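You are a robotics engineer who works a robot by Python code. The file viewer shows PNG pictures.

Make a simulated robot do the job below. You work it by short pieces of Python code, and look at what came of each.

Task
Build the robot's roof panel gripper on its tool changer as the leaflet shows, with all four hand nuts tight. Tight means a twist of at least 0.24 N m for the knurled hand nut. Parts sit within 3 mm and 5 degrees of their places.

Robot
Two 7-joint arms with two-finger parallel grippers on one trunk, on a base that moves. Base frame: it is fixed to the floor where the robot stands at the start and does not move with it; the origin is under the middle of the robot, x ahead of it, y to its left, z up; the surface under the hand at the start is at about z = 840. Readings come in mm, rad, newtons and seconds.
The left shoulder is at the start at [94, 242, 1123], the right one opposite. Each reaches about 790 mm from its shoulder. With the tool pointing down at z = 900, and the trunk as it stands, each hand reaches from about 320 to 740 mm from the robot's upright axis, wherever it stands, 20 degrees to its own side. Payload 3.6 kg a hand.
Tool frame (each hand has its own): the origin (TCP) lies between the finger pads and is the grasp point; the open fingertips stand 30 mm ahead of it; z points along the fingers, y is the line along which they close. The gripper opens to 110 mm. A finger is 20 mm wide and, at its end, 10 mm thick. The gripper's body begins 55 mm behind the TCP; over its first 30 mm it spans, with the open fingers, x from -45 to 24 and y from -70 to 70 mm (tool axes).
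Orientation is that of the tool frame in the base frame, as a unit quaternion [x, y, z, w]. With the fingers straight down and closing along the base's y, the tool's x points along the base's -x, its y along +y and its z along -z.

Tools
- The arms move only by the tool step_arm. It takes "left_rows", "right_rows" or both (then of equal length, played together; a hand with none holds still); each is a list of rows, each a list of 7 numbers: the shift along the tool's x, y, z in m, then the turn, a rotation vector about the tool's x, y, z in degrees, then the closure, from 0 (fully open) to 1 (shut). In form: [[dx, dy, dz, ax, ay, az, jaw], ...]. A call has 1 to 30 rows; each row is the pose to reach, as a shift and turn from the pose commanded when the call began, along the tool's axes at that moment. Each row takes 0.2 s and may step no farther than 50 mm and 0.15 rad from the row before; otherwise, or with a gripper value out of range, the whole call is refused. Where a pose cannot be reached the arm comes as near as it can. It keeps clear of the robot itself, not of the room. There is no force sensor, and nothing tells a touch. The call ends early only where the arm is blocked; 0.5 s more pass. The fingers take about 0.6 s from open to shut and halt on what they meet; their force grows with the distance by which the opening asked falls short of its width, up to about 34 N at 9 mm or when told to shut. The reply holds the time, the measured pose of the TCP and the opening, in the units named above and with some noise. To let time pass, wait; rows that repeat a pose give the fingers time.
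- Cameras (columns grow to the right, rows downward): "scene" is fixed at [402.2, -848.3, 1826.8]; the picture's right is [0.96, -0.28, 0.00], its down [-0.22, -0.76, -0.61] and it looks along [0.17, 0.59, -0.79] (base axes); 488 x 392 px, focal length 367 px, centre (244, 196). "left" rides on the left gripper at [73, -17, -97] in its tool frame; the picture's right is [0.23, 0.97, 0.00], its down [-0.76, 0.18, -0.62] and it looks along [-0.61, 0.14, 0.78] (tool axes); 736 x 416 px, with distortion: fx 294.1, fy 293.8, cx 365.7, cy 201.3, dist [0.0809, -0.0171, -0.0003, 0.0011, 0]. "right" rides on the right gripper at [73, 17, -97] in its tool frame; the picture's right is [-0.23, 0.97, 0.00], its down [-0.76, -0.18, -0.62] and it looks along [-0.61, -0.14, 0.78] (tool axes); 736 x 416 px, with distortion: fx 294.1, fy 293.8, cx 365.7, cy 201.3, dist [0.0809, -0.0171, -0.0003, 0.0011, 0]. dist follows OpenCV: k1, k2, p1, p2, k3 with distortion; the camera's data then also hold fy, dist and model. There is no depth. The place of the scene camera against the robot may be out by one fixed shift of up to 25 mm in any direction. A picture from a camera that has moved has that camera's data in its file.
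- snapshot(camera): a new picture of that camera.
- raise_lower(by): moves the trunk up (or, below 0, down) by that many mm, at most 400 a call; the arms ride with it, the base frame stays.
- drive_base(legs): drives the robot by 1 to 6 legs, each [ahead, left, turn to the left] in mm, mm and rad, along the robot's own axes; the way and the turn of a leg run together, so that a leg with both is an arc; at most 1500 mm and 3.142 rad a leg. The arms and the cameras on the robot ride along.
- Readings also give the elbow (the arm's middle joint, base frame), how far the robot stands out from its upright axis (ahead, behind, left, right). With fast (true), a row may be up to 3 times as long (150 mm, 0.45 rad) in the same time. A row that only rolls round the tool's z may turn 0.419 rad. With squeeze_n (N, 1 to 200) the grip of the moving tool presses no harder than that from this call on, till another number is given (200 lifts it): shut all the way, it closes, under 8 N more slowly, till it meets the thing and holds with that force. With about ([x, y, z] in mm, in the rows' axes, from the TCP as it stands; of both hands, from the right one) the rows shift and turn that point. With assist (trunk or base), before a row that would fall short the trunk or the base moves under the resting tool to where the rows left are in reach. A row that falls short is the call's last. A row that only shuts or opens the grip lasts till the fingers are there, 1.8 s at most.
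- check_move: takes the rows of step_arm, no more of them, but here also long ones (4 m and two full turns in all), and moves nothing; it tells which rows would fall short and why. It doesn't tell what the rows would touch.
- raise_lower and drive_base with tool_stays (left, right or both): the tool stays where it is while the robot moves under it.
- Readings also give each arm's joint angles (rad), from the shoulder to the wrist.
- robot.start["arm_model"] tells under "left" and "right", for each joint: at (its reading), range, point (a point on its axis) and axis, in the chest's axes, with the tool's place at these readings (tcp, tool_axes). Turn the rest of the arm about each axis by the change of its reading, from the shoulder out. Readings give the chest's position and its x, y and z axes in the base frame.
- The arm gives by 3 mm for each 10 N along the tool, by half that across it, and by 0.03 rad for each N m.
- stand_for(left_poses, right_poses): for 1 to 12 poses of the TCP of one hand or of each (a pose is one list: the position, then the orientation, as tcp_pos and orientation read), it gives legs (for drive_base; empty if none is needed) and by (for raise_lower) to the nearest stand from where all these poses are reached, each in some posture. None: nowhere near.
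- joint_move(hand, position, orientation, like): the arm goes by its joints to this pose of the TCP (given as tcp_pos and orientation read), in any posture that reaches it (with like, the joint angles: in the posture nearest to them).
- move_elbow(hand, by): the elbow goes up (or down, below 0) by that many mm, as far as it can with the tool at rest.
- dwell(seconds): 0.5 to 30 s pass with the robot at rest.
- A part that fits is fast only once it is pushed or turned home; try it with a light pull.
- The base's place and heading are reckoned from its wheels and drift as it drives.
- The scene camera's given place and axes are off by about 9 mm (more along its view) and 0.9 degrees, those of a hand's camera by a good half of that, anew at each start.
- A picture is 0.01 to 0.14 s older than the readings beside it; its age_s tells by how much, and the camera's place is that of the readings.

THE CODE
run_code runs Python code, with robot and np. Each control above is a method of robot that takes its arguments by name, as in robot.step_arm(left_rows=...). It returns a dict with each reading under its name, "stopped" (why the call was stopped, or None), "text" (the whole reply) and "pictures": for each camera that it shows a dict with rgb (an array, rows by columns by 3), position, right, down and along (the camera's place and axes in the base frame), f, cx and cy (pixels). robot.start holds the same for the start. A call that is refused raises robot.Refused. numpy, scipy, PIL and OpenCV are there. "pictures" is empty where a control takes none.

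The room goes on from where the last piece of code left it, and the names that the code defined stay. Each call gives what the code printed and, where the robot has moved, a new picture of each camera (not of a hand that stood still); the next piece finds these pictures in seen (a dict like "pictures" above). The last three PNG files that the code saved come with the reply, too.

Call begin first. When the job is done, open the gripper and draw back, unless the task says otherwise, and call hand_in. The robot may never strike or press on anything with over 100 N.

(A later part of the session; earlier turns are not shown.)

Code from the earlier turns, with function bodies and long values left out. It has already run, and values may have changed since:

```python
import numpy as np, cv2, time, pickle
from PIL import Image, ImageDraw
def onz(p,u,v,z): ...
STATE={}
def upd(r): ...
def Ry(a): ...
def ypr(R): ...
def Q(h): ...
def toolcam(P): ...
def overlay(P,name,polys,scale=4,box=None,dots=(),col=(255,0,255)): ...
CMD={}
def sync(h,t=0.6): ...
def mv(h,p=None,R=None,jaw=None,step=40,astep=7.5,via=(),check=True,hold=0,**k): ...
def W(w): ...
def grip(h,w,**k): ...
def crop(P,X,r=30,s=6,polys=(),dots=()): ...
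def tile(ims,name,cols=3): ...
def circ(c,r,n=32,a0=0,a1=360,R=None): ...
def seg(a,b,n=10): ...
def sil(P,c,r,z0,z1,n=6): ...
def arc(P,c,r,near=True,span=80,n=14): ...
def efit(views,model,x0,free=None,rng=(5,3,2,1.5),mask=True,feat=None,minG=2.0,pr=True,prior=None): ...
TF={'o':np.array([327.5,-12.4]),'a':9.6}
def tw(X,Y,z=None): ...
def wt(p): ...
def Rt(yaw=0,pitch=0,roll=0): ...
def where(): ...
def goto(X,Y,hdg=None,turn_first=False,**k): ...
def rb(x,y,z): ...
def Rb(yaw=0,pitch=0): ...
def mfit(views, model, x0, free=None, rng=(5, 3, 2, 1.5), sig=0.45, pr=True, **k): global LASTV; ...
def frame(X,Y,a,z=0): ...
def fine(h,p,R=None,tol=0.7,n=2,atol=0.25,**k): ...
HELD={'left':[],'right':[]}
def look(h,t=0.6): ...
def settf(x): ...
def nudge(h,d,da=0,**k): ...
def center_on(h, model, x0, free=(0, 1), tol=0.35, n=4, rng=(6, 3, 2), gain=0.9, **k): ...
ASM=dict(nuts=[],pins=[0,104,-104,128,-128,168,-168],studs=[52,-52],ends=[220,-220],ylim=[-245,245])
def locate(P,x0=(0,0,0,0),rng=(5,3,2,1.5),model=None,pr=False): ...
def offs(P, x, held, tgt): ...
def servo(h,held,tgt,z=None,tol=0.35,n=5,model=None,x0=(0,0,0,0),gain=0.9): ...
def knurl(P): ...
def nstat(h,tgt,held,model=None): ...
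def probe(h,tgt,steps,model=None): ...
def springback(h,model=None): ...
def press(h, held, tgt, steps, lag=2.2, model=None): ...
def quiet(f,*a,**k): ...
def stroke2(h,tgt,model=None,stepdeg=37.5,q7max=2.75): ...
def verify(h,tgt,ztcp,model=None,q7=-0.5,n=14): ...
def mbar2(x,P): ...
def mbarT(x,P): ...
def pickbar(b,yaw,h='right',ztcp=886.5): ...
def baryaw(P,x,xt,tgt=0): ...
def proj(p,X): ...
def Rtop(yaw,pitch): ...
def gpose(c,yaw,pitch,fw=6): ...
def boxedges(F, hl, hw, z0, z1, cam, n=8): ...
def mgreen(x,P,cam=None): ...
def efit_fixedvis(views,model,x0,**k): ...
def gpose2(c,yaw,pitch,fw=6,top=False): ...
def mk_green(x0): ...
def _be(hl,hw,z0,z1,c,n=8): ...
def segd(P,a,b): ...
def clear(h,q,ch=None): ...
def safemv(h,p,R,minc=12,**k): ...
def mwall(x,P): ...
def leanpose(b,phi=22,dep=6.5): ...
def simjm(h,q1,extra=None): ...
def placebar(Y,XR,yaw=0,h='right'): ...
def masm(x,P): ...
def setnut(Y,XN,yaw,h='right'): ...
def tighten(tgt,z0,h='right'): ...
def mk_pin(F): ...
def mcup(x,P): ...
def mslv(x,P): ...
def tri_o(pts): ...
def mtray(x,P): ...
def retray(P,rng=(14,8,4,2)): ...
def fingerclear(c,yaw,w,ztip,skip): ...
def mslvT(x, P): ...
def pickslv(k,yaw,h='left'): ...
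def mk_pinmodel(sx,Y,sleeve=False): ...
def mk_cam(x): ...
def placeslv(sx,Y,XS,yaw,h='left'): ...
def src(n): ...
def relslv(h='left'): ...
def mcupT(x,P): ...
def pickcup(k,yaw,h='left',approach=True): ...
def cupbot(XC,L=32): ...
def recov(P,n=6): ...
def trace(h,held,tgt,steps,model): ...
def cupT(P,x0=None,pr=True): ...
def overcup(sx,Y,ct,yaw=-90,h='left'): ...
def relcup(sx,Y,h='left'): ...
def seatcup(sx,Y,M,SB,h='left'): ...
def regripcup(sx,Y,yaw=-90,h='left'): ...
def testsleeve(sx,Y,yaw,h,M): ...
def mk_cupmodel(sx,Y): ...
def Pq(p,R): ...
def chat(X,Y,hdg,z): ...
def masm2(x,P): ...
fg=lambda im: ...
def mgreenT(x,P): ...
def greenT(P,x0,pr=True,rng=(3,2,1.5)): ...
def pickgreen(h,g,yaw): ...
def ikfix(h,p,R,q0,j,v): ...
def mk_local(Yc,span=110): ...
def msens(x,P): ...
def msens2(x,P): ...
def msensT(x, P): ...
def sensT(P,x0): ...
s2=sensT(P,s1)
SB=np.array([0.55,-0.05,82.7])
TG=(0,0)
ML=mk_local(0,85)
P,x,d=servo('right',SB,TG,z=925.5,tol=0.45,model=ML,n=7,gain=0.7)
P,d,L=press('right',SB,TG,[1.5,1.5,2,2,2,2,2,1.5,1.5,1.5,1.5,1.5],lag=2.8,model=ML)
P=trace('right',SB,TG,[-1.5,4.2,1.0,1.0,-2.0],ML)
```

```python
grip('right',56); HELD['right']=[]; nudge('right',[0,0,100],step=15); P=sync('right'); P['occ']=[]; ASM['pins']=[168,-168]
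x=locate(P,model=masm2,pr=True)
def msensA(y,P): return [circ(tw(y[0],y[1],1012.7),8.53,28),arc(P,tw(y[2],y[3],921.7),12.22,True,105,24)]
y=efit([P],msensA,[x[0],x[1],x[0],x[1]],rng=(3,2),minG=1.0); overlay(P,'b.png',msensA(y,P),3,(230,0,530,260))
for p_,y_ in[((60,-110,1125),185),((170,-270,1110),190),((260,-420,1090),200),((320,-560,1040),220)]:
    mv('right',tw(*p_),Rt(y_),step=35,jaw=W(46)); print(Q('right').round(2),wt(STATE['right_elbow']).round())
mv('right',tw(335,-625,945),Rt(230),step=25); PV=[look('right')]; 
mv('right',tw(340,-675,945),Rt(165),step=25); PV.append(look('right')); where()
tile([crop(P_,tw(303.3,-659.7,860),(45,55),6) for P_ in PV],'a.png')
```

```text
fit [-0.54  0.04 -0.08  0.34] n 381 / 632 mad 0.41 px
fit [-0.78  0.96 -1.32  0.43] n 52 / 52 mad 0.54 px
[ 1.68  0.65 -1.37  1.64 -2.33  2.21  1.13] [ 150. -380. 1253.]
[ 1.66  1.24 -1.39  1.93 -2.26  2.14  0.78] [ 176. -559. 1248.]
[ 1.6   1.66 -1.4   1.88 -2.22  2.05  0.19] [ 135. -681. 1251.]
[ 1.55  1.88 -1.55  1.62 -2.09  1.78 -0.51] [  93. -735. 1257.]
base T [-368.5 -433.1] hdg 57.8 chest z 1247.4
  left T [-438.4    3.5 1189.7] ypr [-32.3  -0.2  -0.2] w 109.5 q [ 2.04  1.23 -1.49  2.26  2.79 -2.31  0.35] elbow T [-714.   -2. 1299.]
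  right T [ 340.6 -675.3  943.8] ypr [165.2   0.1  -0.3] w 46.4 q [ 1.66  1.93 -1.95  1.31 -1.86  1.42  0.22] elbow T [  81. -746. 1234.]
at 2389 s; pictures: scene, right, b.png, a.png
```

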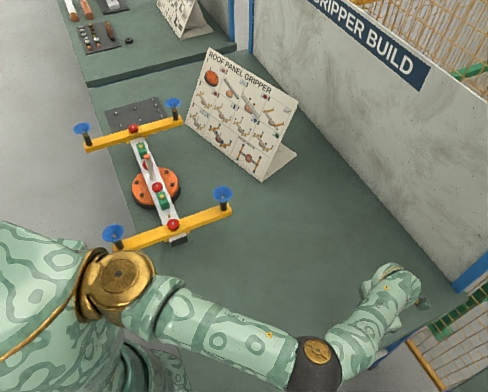

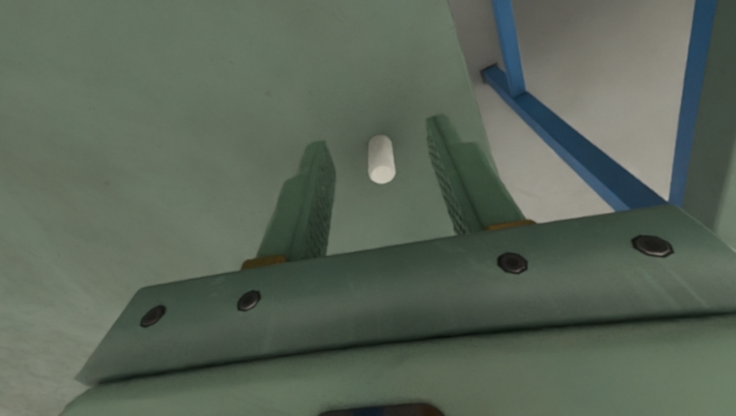

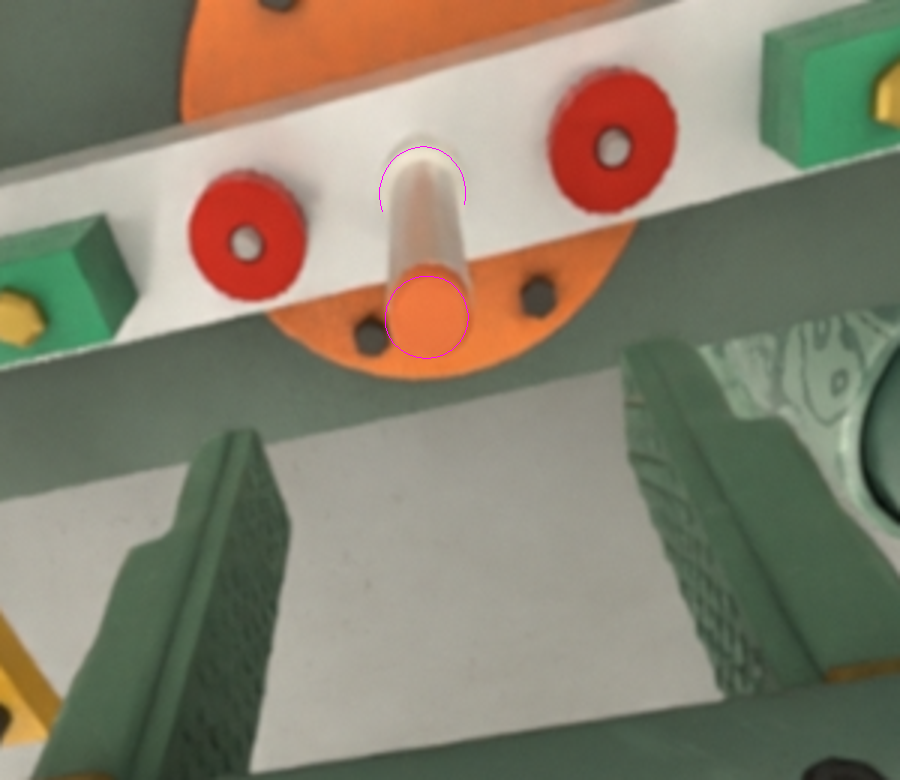

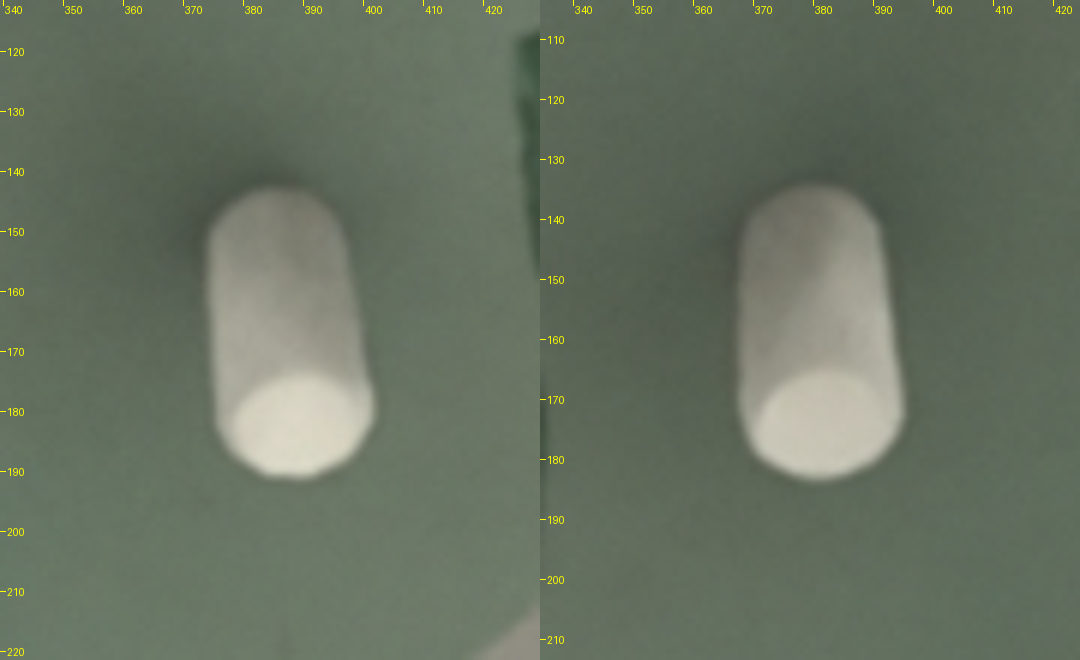

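```python
def mpost(x,P):
    c=tw(x[0],x[1],0); return [circ([c[0],c[1],x[2]],x[3],28),arc(P,[c[0],c[1],840],x[4],True,70,16)]+sil(P,c,x[4],843,874,12)
PS=mfit(PV,mpost,[303.3,-659.7,880,7.5,9],rng=(4,3,2,1.5),minG=1.0)
tile([crop(P_,tw(303.3,-659.7,860),(45,55),6,mpost(PS,P_)) for P_ in LASTV],'b.png')
def mpostT(x,P):
    R=Ry(x[3]); o=np.array(x[:3]); Pl={'position':R.T@(P['position']-o)}; H=PS[2]-840
    return [o+c@R.T for c in(circ([0,0,0],PS[3],28),arc(Pl,[0,0,H],PS[4],True,55,16))]
def postT(P,x0,z):
    T_=toolcam(P); T_['occ']=[]
    return efit([T_],mpostT,x0,rng=(3,2,1.5),minG=1.0,mask=False,prior=lambda x:np.array([(x[2]-z)/0.4,x[3]/1.0])*0.5)
def pickpost(h,c,yaw):
    xs=np.r_[c,PS[2:]]
    mv(h,tw(*c,945),Rt(yaw),step=25,jaw=W(44)); P=sync(h); P['occ']=[]; xs=efit([P],mpost,xs,free=[0,1],rng=(8,4,2),minG=1.0)
    P=fine(h,tw(xs[0],xs[1],918),Rt(yaw),step=12,n=1,tol=1.0); P,xs=center_on(h,mpost,xs,tol=1.0,n=2,rng=(4,2),minG=1.0,gain=0.8)
    nudge(h,[0,0,882-P['tool'][0][2]],step=8); P,xs=center_on(h,mpost,xs,tol=0.7,n=4,rng=(4,2),minG=1.0,gain=0.7)
    P=look(h,1.0); z=P['tool'][0][2]-PS[2]; print('z',z,ypr(P['tool'][1])); t0=postT(P,[0,0,z,0],z)
    grip(h,26); print('w',grip(h,0,squeeze_n=12),grip(h,0,squeeze_n=200)); nudge(h,[0,0,60],step=12); P=look(h); t=postT(P,t0,z)
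    T_=toolcam(P); overlay(T_,'a.png',mpostT(t,T_),5,(290,70,460,230)); HELD[h]=[np.vstack([circ([t[0],0,t[2]+a],10,16) for a in(0,40)])]
    return t
PT=pickpost('right',PS[:2],180)
```

```text
fit [ 303.92 -660.6   879.45    7.16    8.98] n 135 / 136 mad 0.22 px
  shifts [-0.1  0.1  0.   0.1 -0.1 -1.2]
fit [ 304.37 -661.5   879.45    7.16    8.98] n 68 / 68 mad 0.24 px
  off [-0.47  0.76] part [ 303.2 -661.2  879.5] tcp z 917.7
  off [-1.11  1.73] part [ 304.1 -661.6  879.5] tcp z 881.3
  off [0.23 0.98] part [ 302.8 -660.8  879.5] tcp z 882.8
  off [-0.54 -0.06] part [ 303.7 -660.5  879.5] tcp z 882.5
z 3.0899837618238735 [-173.87    -0.225    0.207]
fit [-0.65 -0.08  3.11  0.39] n 44 / 44 mad 0.22 px
w 17.4 16.7
fit [-0.26 -0.12  3.18  0.7 ] n 44 / 44 mad 0.17 px
at 2403 s; pictures: scene, right, b.png, a.png
```

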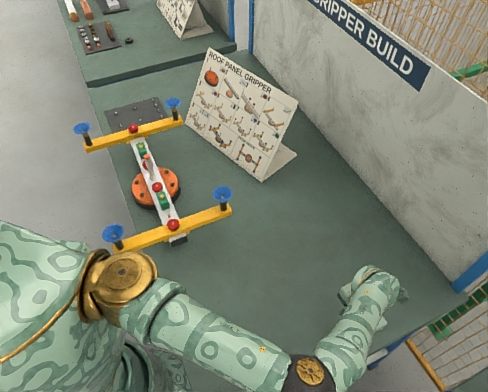

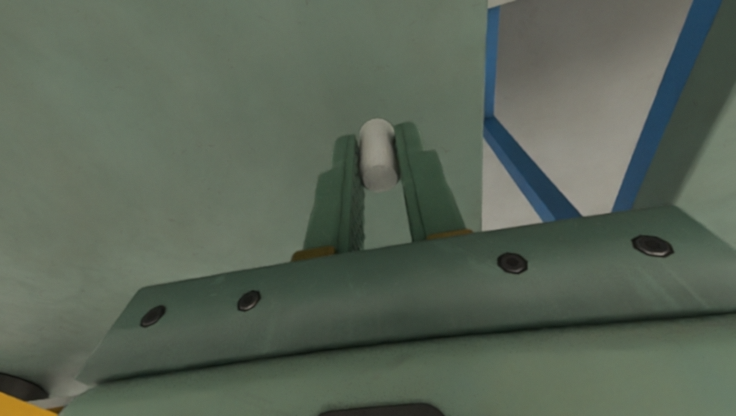

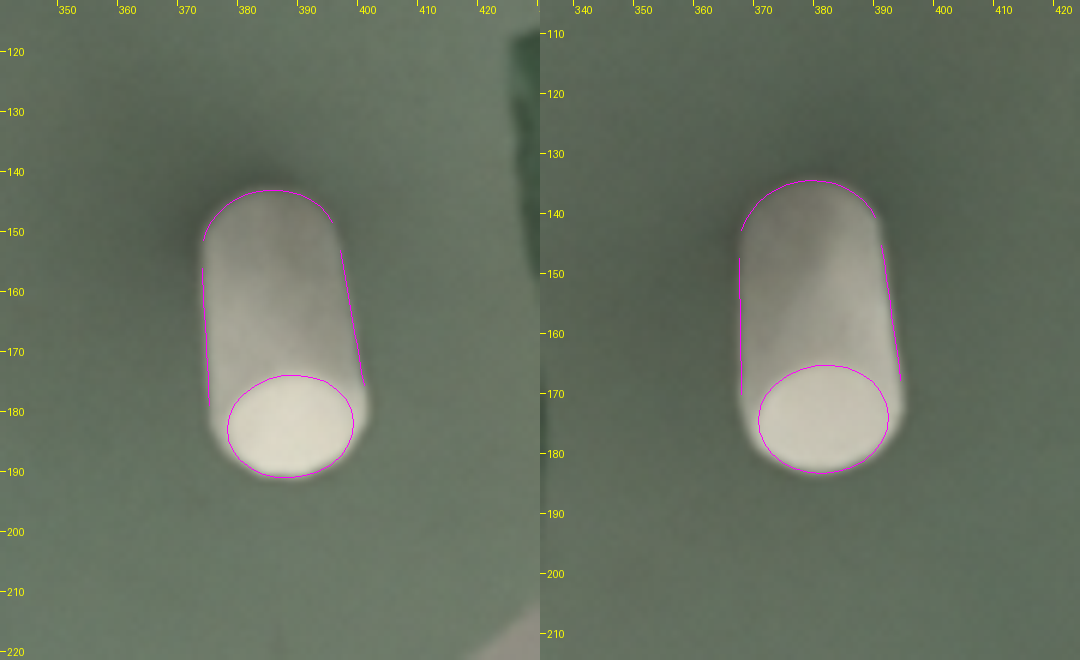

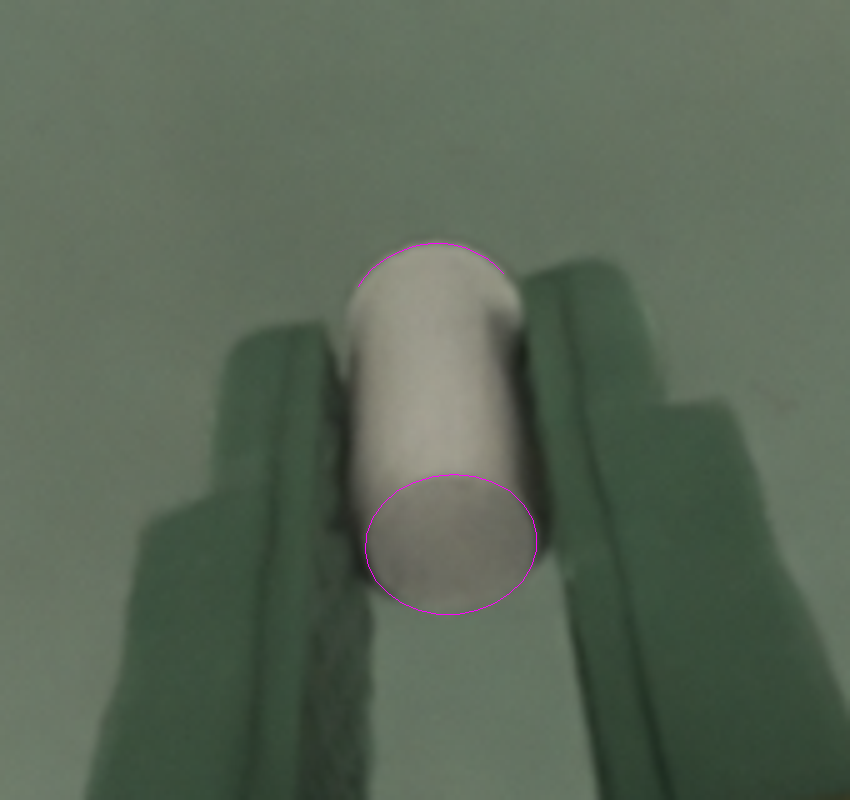

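```python
SB=np.array([-0.05,-0.1,42.6]); sync('right'); mv('right',tw(303,-655,1060),Rt(190),step=30)
for p_,y_ in[((280,-520,1100),210),((240,-400,1110),225),((150,-280,1110),245),((0,-165,1100),270)]:
    mv('right',tw(*p_),Rt(y_),step=35); print(Q('right').round(2),wt(STATE['right_elbow']).round())
mv('right',tw(0,-165,1030),Rt(270),step=25)
def mk_postloc(sg):
    def m(x,P):
        F=frame(x[0],x[1],x[2],x[3]); Y=sg*220
        o=[F(seg([s*25,sg*70,910],[s*25,sg*198,910],64)) for s in(1,-1)]
        o+=[F(circ([0,Y,945.8],16.8,48)),F(circ([0,sg*52,925.8],16.8,36))]
        for s in(1,-1): o+=[F(seg([a,Y+s*18.05,930],[b,Y+s*18.05,930],24)) for a,b in((-125,-22),(22,125))]
        o+=[F(seg([s*13,sg*96,943.4],[s*13,sg*136,943.4],14)) for s in(1,-1)]
        return o
    return m
ML=mk_postloc(-1); P=look('right'); x=locate(P,rng=(8,5,3,2),model=ML,pr=True); overlay(P,'a.png',ML(x,P),2); postT(P,PT,3.1); where()
```

```text
[ 1.29  1.93 -1.15  1.84 -2.06  1.94 -0.2 ] [  83. -739. 1281.]
[ 1.21  1.63 -0.92  1.94 -2.23  2.15 -0.2 ] [ 142. -674. 1251.]
[ 1.38  1.23 -1.02  2.04 -2.42  2.35 -0.22] [ 179. -557. 1218.]
[ 1.53  0.7  -1.24  2.   -2.42  2.32 -0.13] [ 158. -396. 1217.]
fit [ 0.55  0.68 -0.28  0.2 ] n 154 / 336 mad 0.16 px
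fit [-0.3  -0.05  3.42  0.35] n 44 / 44 mad 0.50 px
base T [-368.5 -433.1] hdg 57.8 chest z 1243.3
  left T [-438.9    3.4 1189. ] ypr [-32.4  -0.2  -0.2] w 109.5 q [ 2.06  1.23 -1.49  2.25  2.82 -2.32  0.37] elbow T [-716.   -3. 1295.]
  right T [  -1.3 -165.1 1030.2] ypr [-89.8  -0.1   0.2] w 16.7 q [ 1.38  0.71 -1.28  2.01 -2.5   2.17 -0.08] elbow T [ 154. -403. 1176.]
at 2412 s; pictures: scene, right, a.png
```

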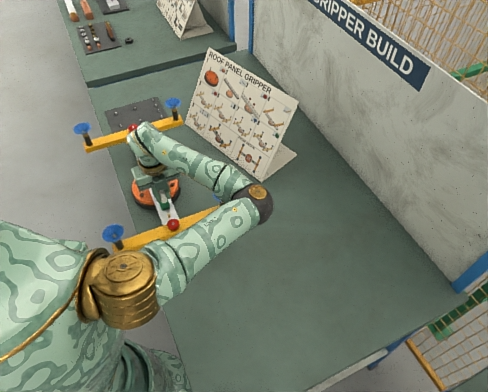

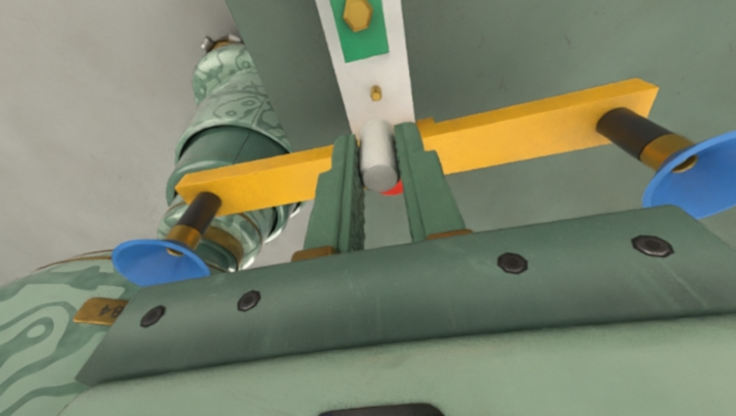

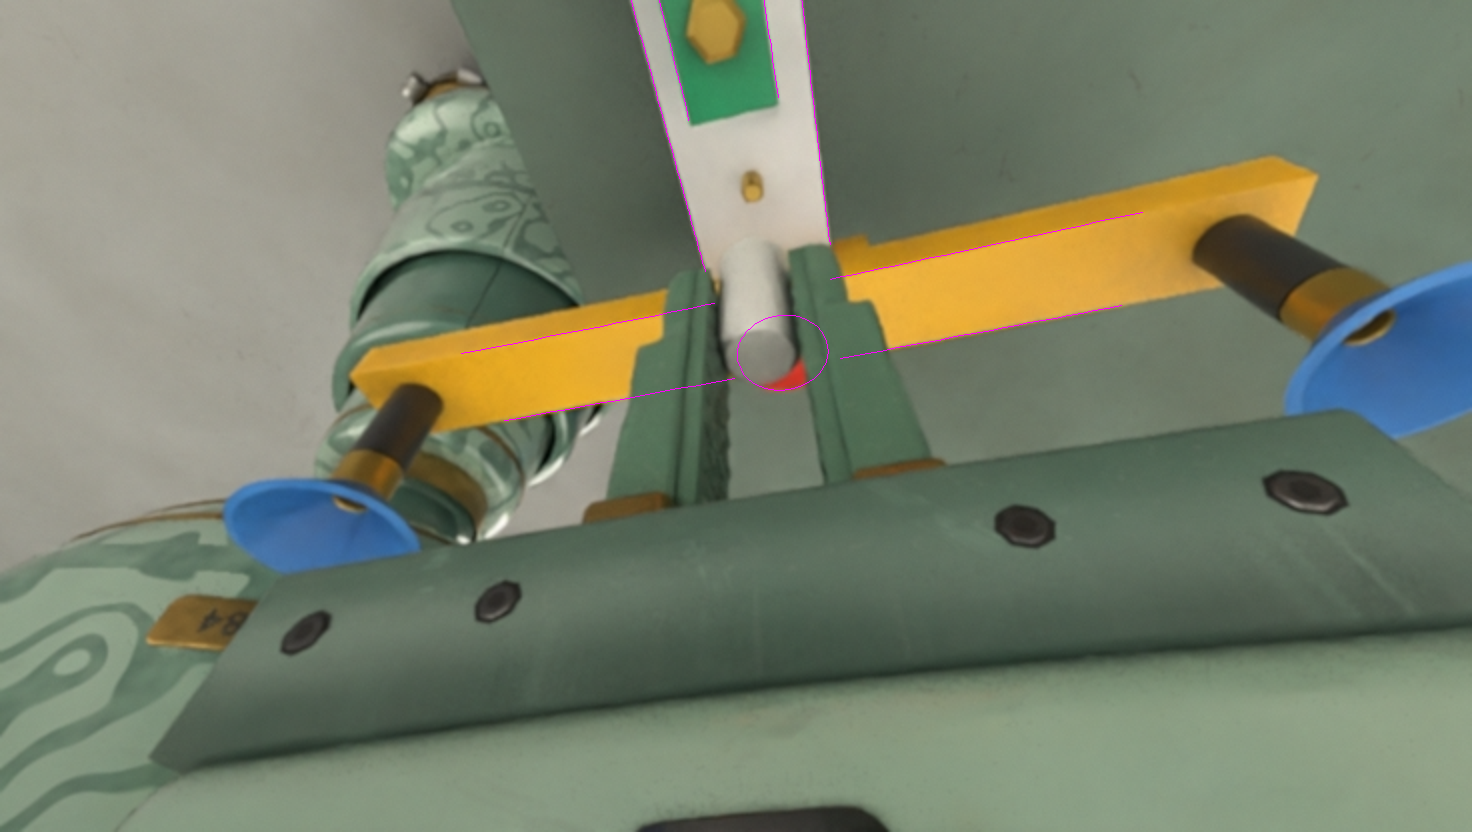

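```python
def pinoff(P,x,Y):
    def m(y,P_):
        F=frame(x[0],x[1],x[2],x[3]); c=F([y[0],y[1],0]); return sil(P_,c,3.85,c[2]+912,c[2]+919.5,6)+[arc(P_,F([y[0],y[1],921.2]),3.2,False,60,9),arc(P_,F([y[0],y[1],910]),3.85,True,60,9)]
    return efit([P],m,[0,Y],rng=(2,1.5))
py=pinoff(P,x,-168); TG=tuple((py+np.array([0,-168]))/2)
settf(x); upd(robot.move_elbow(hand='right',by=40.)); sync('right')
fine('right',tw(*TG,930+SB[2]),Rt(270),step=15,n=2,tol=1.5)
P,x,d=servo('right',SB,TG,z=925.5,tol=0.5,model=ML,n=7,gain=0.6); locate(P,model=ML,pr=True); overlay(P,'b.png',ML(x,P),2)
assert np.hypot(*d[:2])<0.95
P,d,L=press('right',SB,TG,[1.5,1.5,2,2,2,2,2,1.5,1.5,1.5,1.5,1.5],lag=2.8,model=ML); overlay(P,'a.png',[],3,(230,0,530,260)); where()
```

```text
fit [   0.01 -167.96] n 30 / 30 mad 0.18 px
TF {'o': array([339.953, -34.491]), 'a': np.float64(5.880017129764129)}
  off [ -0.19   1.51 930.88] asm [ 0.63 -1.35 -0.02 -0.14]
  off [ -0.03  -0.32 925.89] asm [ 0.21 -0.53 -0.1   0.58]
fit [ 0.21 -0.53 -0.1   0.58] n 150 / 336 mad 0.27 px
  at [  0.07  -0.11 923.86] behind 0.0 tilt [ 0.04 -0.2  -0.05] asm [-0.2 -0.7  0.   0.3]
  at [  0.19   0.29 923.35] behind 1.0 tilt [ 0.04 -0.2  -0.05] asm [-0.3 -0.7  0.   0.4]
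  at [ -1.01   0.25 920.88] behind 0.5 tilt [ 0.08 -0.22 -0.1 ] asm [ 0.1 -0.1  0.   0.4]
  at [ -0.64   0.52 919.61] behind 1.2 tilt [-0.04 -0.23 -0.11] asm [ 0.1 -1.3  0.1  0.1]
  at [  0.14   0.27 917.26] behind 0.4 tilt [-0.06 -0.17 -0.06] asm [-0.1 -0.5  0.1 -0.1]
  at [ -0.16   0.37 915.87] behind 1.0 tilt [-0.1  -0.26 -0.19] asm [ 0.7 -1.6  0.1 -0.1]
  at [ -0.03   0.2  914.52] behind 1.3 tilt [-0.03 -0.17 -0.1 ] asm [-0.1 -1.7  0.1 -0. ]
  at [  0.05   0.19 913.03] behind 1.3 tilt [-0.03 -0.17 -0.1 ] asm [ 0.  -1.6  0.1  0.4]
  at [  0.43  -0.23 911.74] behind 0.9 tilt [-0.02 -0.04 -0.1 ] asm [-0.  -1.7  0.   0. ]
  at [  0.06  -0.24 909.84] behind -0.2 tilt [ 0.15  0.04 -0.06] asm [ 0.1 -0.5  0.1 -1.1]
  at [  0.03  -0.13 909.87] behind 1.5 tilt [ 0.17  0.04 -0.07] asm [-0.1 -0.6  0.1 -1.2]
  at [  0.01  -0.05 909.85] behind 3.0 tilt [ 0.2  -0.01 -0.08] asm [-0.2 -0.7  0.2 -1.2]
base T [-366.9 -435.6] hdg 58.1 chest z 1241.8
  left T [-440.2    1.6 1189.8] ypr [-32.1  -0.2  -0.2] w 109.5 q [ 2.07  1.23 -1.49  2.25  2.83 -2.33  0.37] elbow T [-714.   -4. 1294.]
  right T [   0.3 -170.   951.7] ypr [-90.   -0.2   0.1] w 16.7 q [ 1.4   0.74 -1.56  1.97 -2.39  1.8   0.12] elbow T [ 159. -411. 1171.]
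at 2431 s; pictures: scene, right, b.png, a.png
```

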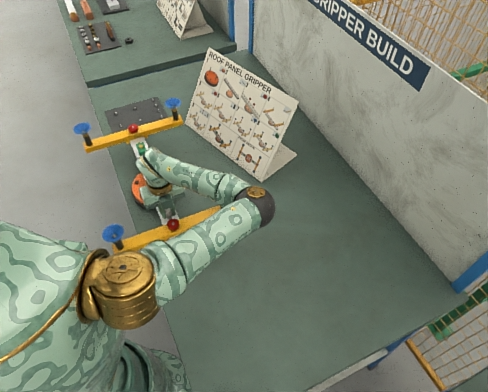

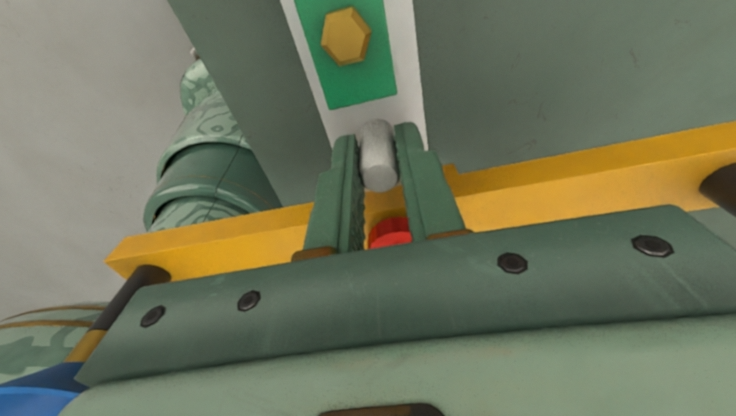

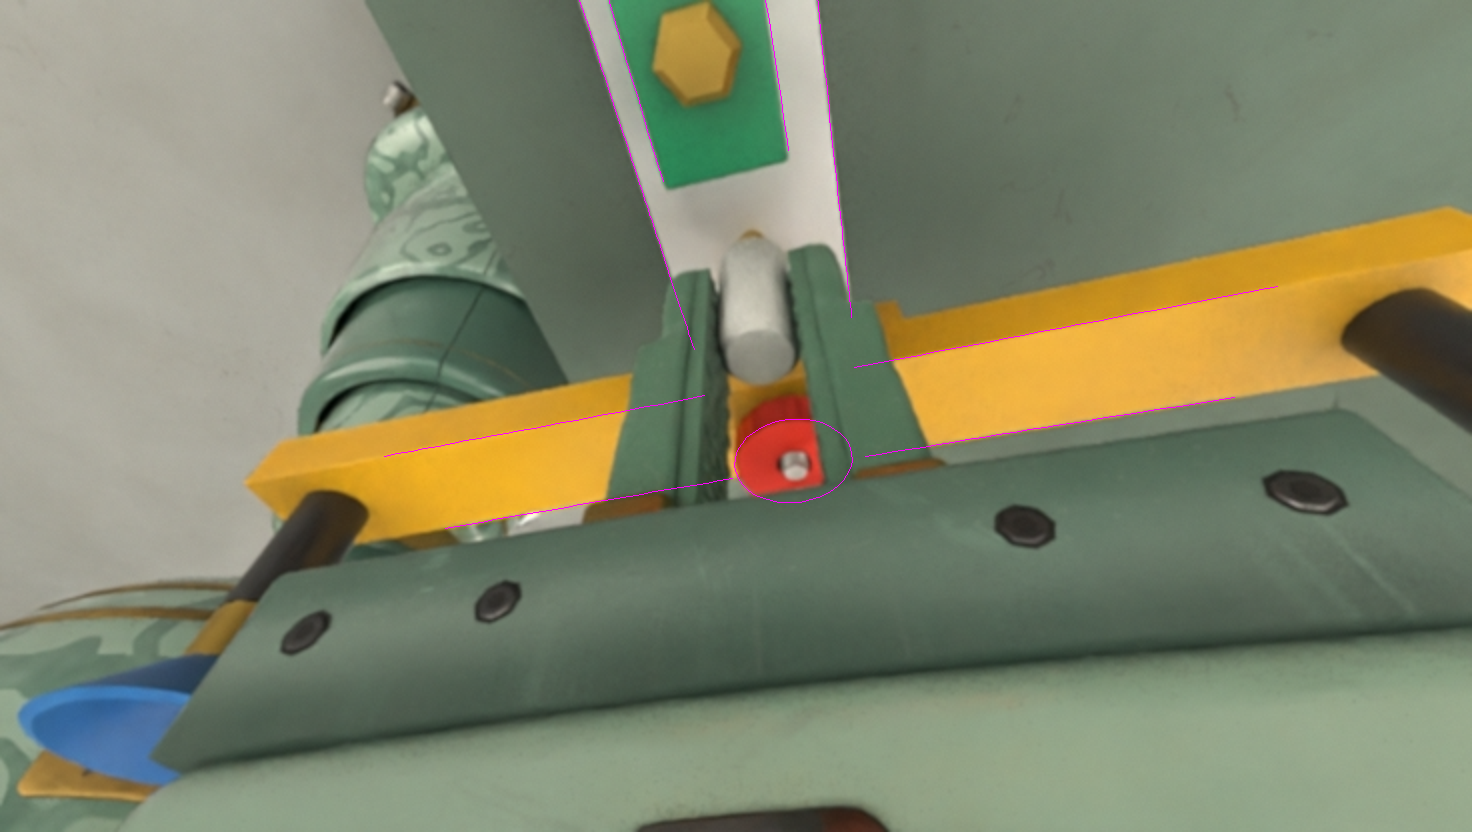

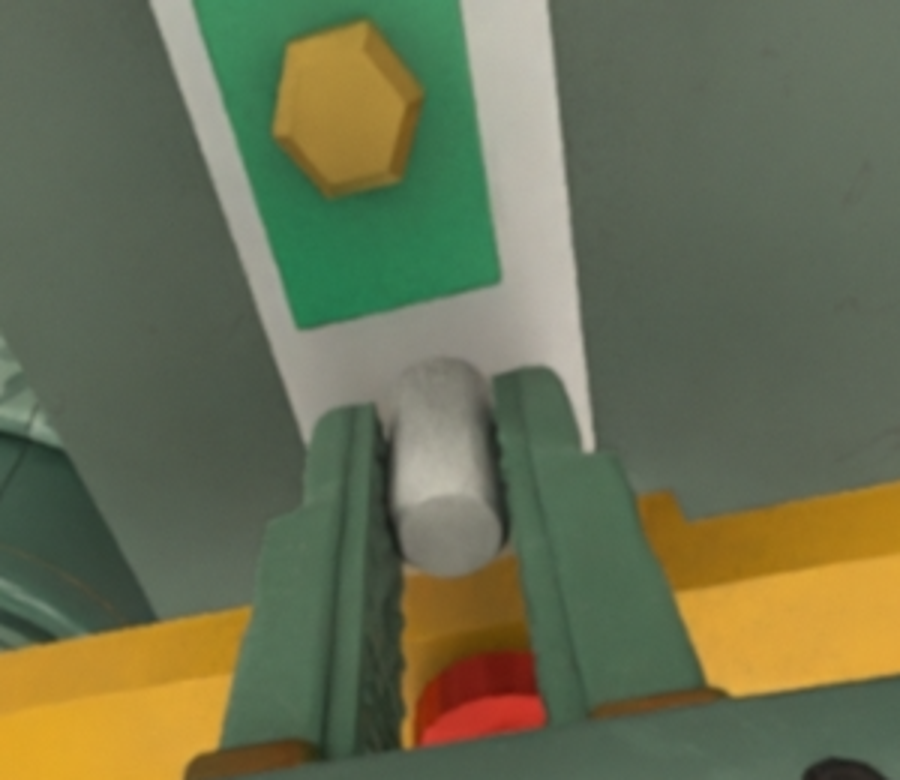

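```python
P=trace('right',SB,TG,[-1.0,4.6,1.0,1.0],ML); d2=offs(P,locate(P,model=ML),SB,TG); P=trace('right',SB,TG,[-2.0],ML)
assert d2[2]<910.4
grip('right',44); HELD['right']=[]; nudge('right',[0,0,80],step=15); P=sync('right'); P['occ']=[]; ASM['pins']=[168]; overlay(P,'a.png',[],2)
mv('right',tw(0,-175,1130),Rt(270)); mv('right',rb(350,-320,1160),Rb(120)); where()
```

```text
step -1.0 at [  0.04  -0.16 909.83] cmd z 903.1 w 16.7
  step 4.6 at [  0.07  -0.26 909.77] cmd z 907.7 w 16.7
  step 1.0 at [  0.06  -0.25 909.79] cmd z 908.7 w 16.7
  step 1.0 at [  0.08  -0.31 909.77] cmd z 909.7 w 16.7
  step -2.0 at [  0.1  -0.3 909.8] cmd z 907.7 w 16.7
base T [-366.9 -435.6] hdg 58.1 chest z 1240.6
  left T [-438.7    0.7 1188.8] ypr [-32.   -0.2  -0.2] w 109.5 q [ 2.07  1.23 -1.49  2.25  2.83 -2.33  0.37] elbow T [-715.   -7. 1292.]
  right T [  90.3 -310.4 1161.3] ypr [-182.3    0.5   -0.1] w 44.0 q [ 1.73  1.27 -1.22  2.22 -2.2   2.39  1.14] elbow T [ 180. -571. 1256.]
at 2443 s; pictures: scene, right, a.png
```

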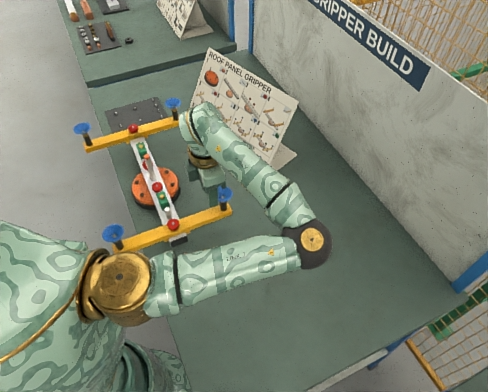

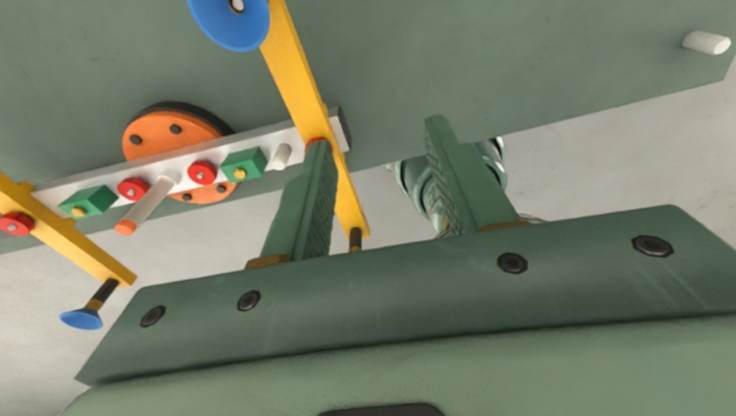

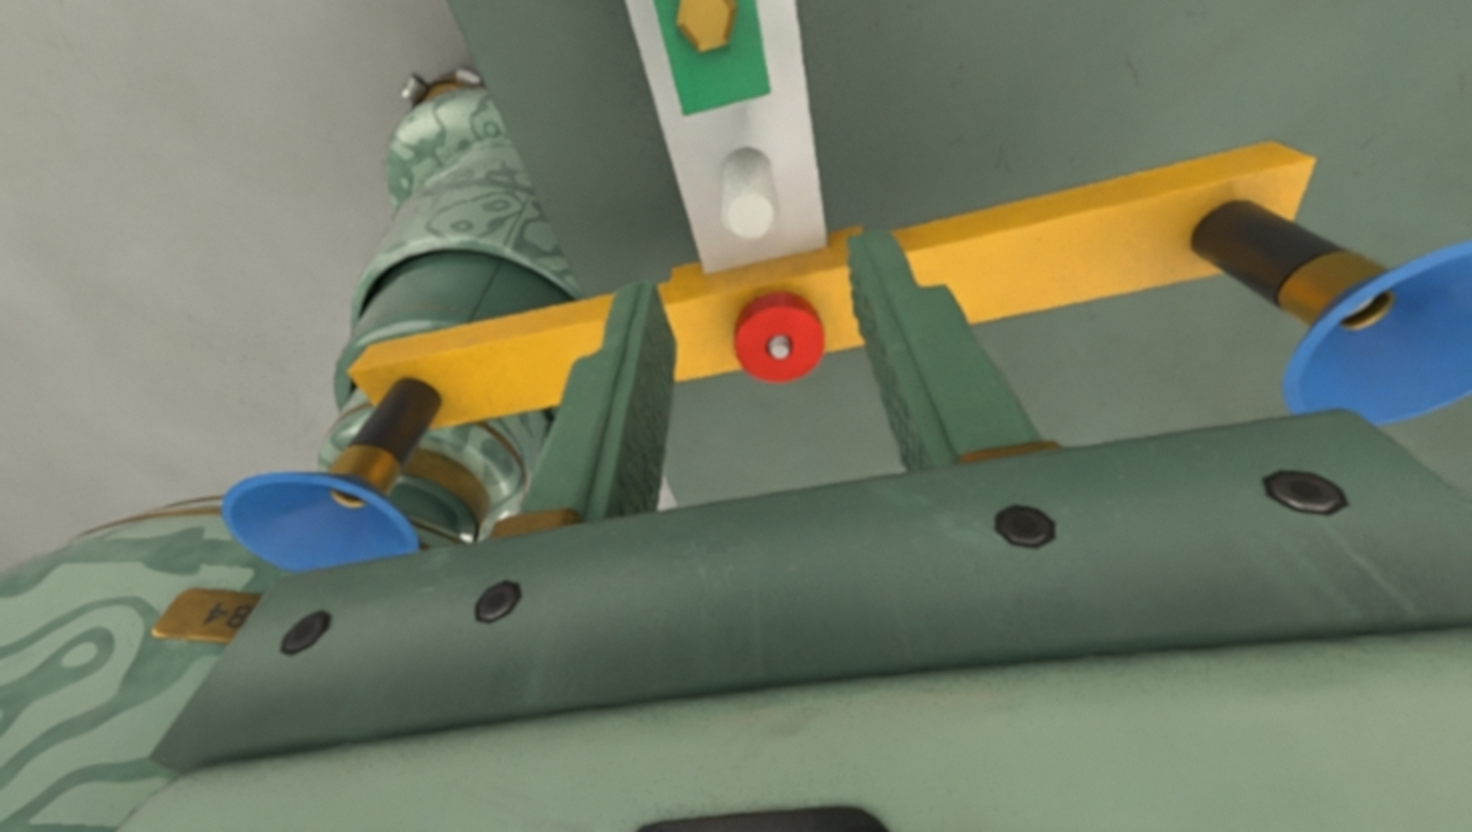

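```python
mv('right',tw(0,-172,1120),Rt(270)); mv('right',tw(0,-168,1030),Rt(270),step=25); sync('right')
P=fine('right',tw(0,-168,990),Rt(270),step=15,n=1,tol=1.2)
P,x,d=servo('right',np.array([0,0,30.]),(0,-168),z=960,tol=1.2,model=ML,n=2)
nudge('right',[0,0,-37],step=8); SBs=np.array([0,0,43.])
P,x,d=servo('right',SBs,(0,-168),z=910,tol=0.5,model=ML,n=6,gain=0.6)
grip('right',26); print(grip('right',0,squeeze_n=200)); HELD['right']=[np.vstack([circ([0,0,3+a],10,16) for a in(0,40)])]
P=trace('right',SBs,(0,-168),[0.01,1,1,-2],ML)
```

```text
off [ -0.55   0.34 959.8 ] asm [ 0.94 -2.03  0.21  0.37]
  off [ -1.07   0.67 909.78] asm [-0.27 -0.88  0.11 -0.53]
  off [ -0.03   0.76 910.37] asm [-1.01 -1.03  0.1  -0.2 ]
  off [  0.45  -0.94 910.49] asm [ 0.23 -2.09  0.11  0.2 ]
  off [ -0.33  -0.13 911.08] asm [-0.34 -1.09  0.02  0.12]
16.1
  step 0.01 at [  0.05  -0.54 911.44] cmd z 910.0 w 16.1
  step 1 at [  0.06  -0.61 911.44] cmd z 911.0 w 16.1
  step 1 at [  0.07  -0.6  911.43] cmd z 912.0 w 16.1
  step -2 at [  0.05  -0.54 911.45] cmd z 910.0 w 16.1
at 2460 s; pictures: scene, right
```

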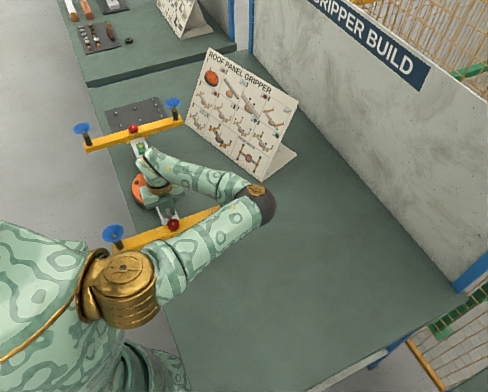

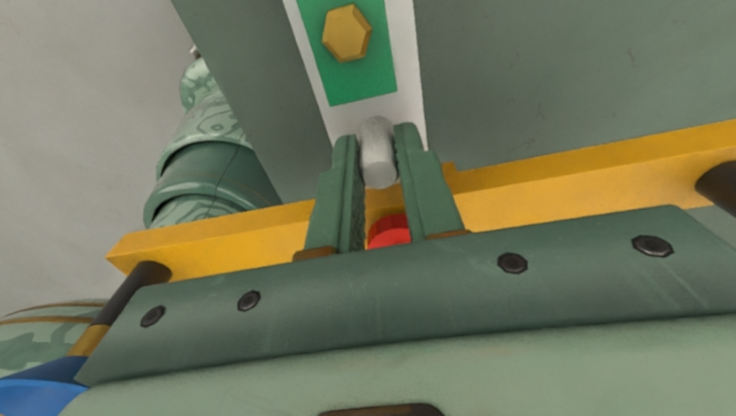

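```python
grip('right',44); HELD['right']=[]; nudge('right',[0,0,80],step=15); sync('right')
mv('right',tw(0,-175,1130),Rt(270)); mv('right',rb(350,-320,1160),Rb(120))
goto(-490,-440,58); goto(-490,-440,10)
mv('right',tw(-20,-650,1120),Rt(180)); mv('right',tw(-20,-660,1000),Rt(180),step=30); P=look('right'); P['occ']=[]; where()
xs=efit([P],mpost,np.r_[-47,-660,PS[2:]],free=[0,1],rng=(16,10,5,3,2),minG=1.0); overlay(P,'a.png',mpost(xs,P),2)
```

```text
base T [-488.8 -442. ] hdg 58.1 chest z 1241.7
  left T [-563.2   -2.4 1188.8] ypr [-32.   -0.2  -0.2] w 109.5 q [ 2.07  1.23 -1.49  2.25  2.83 -2.33  0.37] elbow T [-838.  -10. 1293.]
  right T [ -31.4 -312.4 1160.8] ypr [-181.8    0.1    0.3] w 44.6 q [ 1.76  1.27 -1.26  2.21 -2.2   2.39  1.13] elbow T [  57. -568. 1259.]
base T [-488.6 -438.1] hdg 8.7 chest z 1241.2
  left T [-205.6  -95.5 1189.4] ypr [-81.1  -0.3  -0.1] w 109.5 q [ 2.07  1.23 -1.49  2.25  2.83 -2.33  0.37] elbow T [-391.  106. 1294.]
  right T [ -91.8 -699.8 1160. ] ypr [129.2   0.1   0.3] w 44.6 q [ 1.76  1.27 -1.26  2.21 -2.2   2.39  1.13] elbow T [-231. -937. 1259.]
base T [-488.6 -438.1] hdg 8.7 chest z 1241.2
  left T [-205.6  -95.5 1189.4] ypr [-81.1  -0.3  -0.1] w 109.5 q [ 2.07  1.23 -1.49  2.25  2.83 -2.33  0.37] elbow T [-391.  106. 1294.]
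  right T [ -22.  -663.1 1001.3] ypr [-180.3   -0.1    0. ] w 44.6 q [ 1.44  1.08 -1.45  2.   -2.3   1.86  0.48] elbow T [-187. -901. 1205.]
fit [ -34.46 -663.31  879.45    7.16    8.98] n 57 / 68 mad 0.49 px
at 2478 s; pictures: scene, right, left, a.png
```

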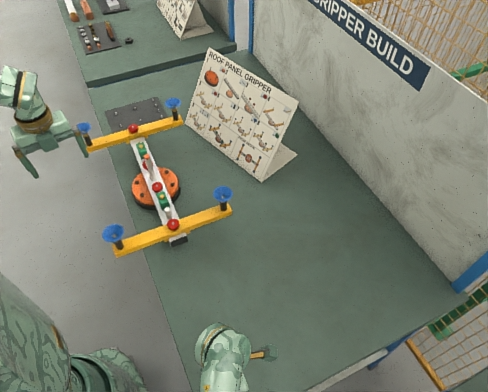

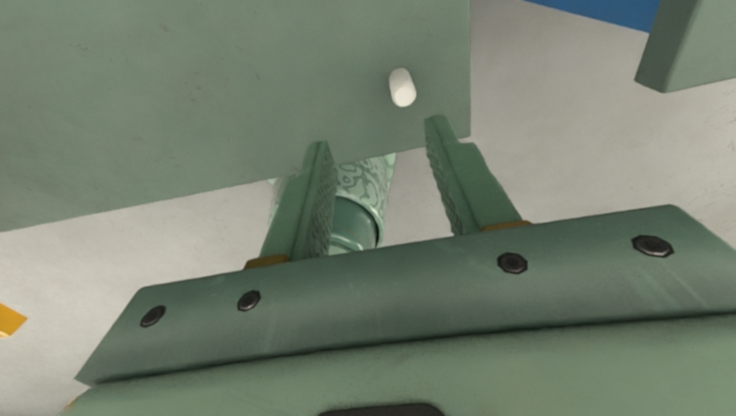

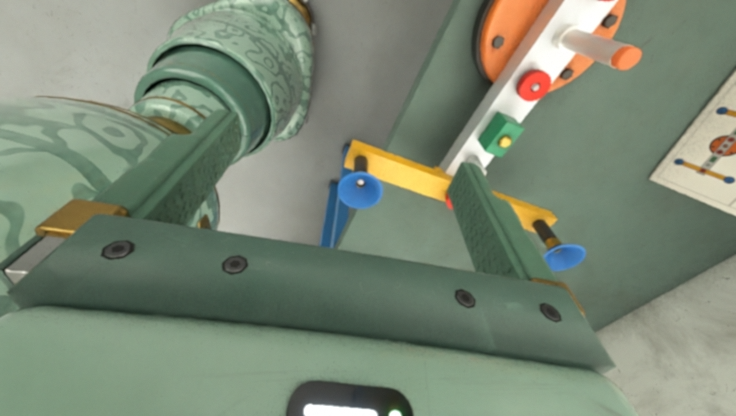

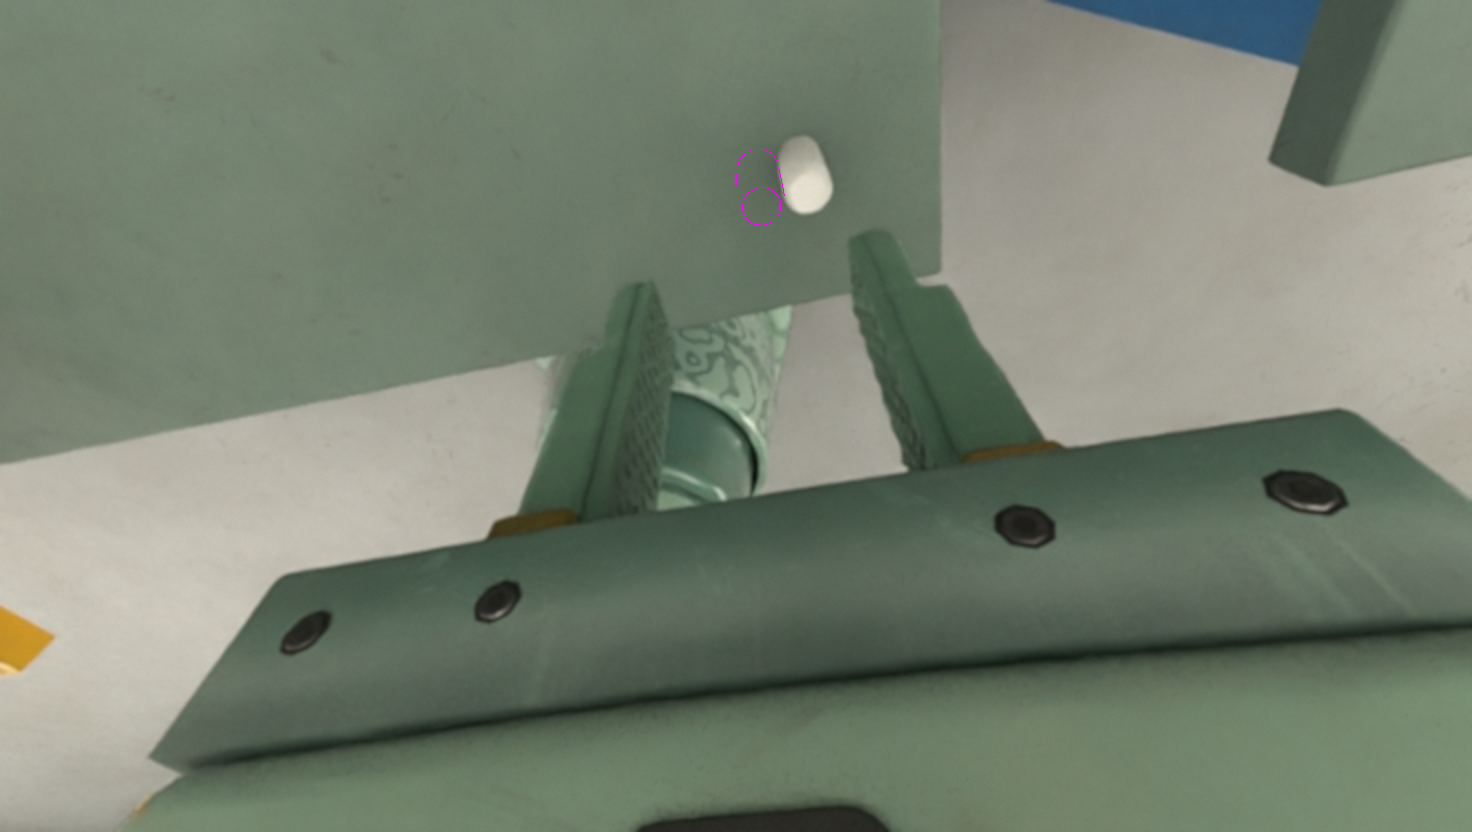

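```python
c=wt(onz(P,404,97,879.5).ravel())[:2]; xs=efit([P],mpost,np.r_[c,PS[2:]],free=[0,1],rng=(4,3,2),minG=1.0); Image.fromarray(crop(P,tw(xs[0],xs[1],860),45,6,mpost(xs,P))).save('b.png')
assert np.linalg.norm(xs[:2]-c)<3
PT=pickpost('right',xs[:2],180)
```

```text
fit [ -33.83 -681.3   879.45    7.16    8.98] n 68 / 68 mad 0.35 px
fit [ -33.8  -681.13  879.45    7.16    8.98] n 68 / 68 mad 0.31 px
  off [-0.1  -0.69] part [ -33.7 -681.8  879.5] tcp z 918.4
  off [-1.   -0.58] part [ -33.8 -682.1  879.5] tcp z 882.5
  off [0.22 0.13] part [ -33.9 -681.5  879.5] tcp z 882.4
z 2.9348241720313126 [-174.208    0.147    0.136]
fit [ 0.03 -0.12  2.96  0.71] n 44 / 44 mad 0.25 px
w 17.6 17.1
fit [-0.18 -0.01  3.07  1.15] n 44 / 44 mad 0.30 px
at 2491 s; pictures: scene, right, b.png, a.png
```

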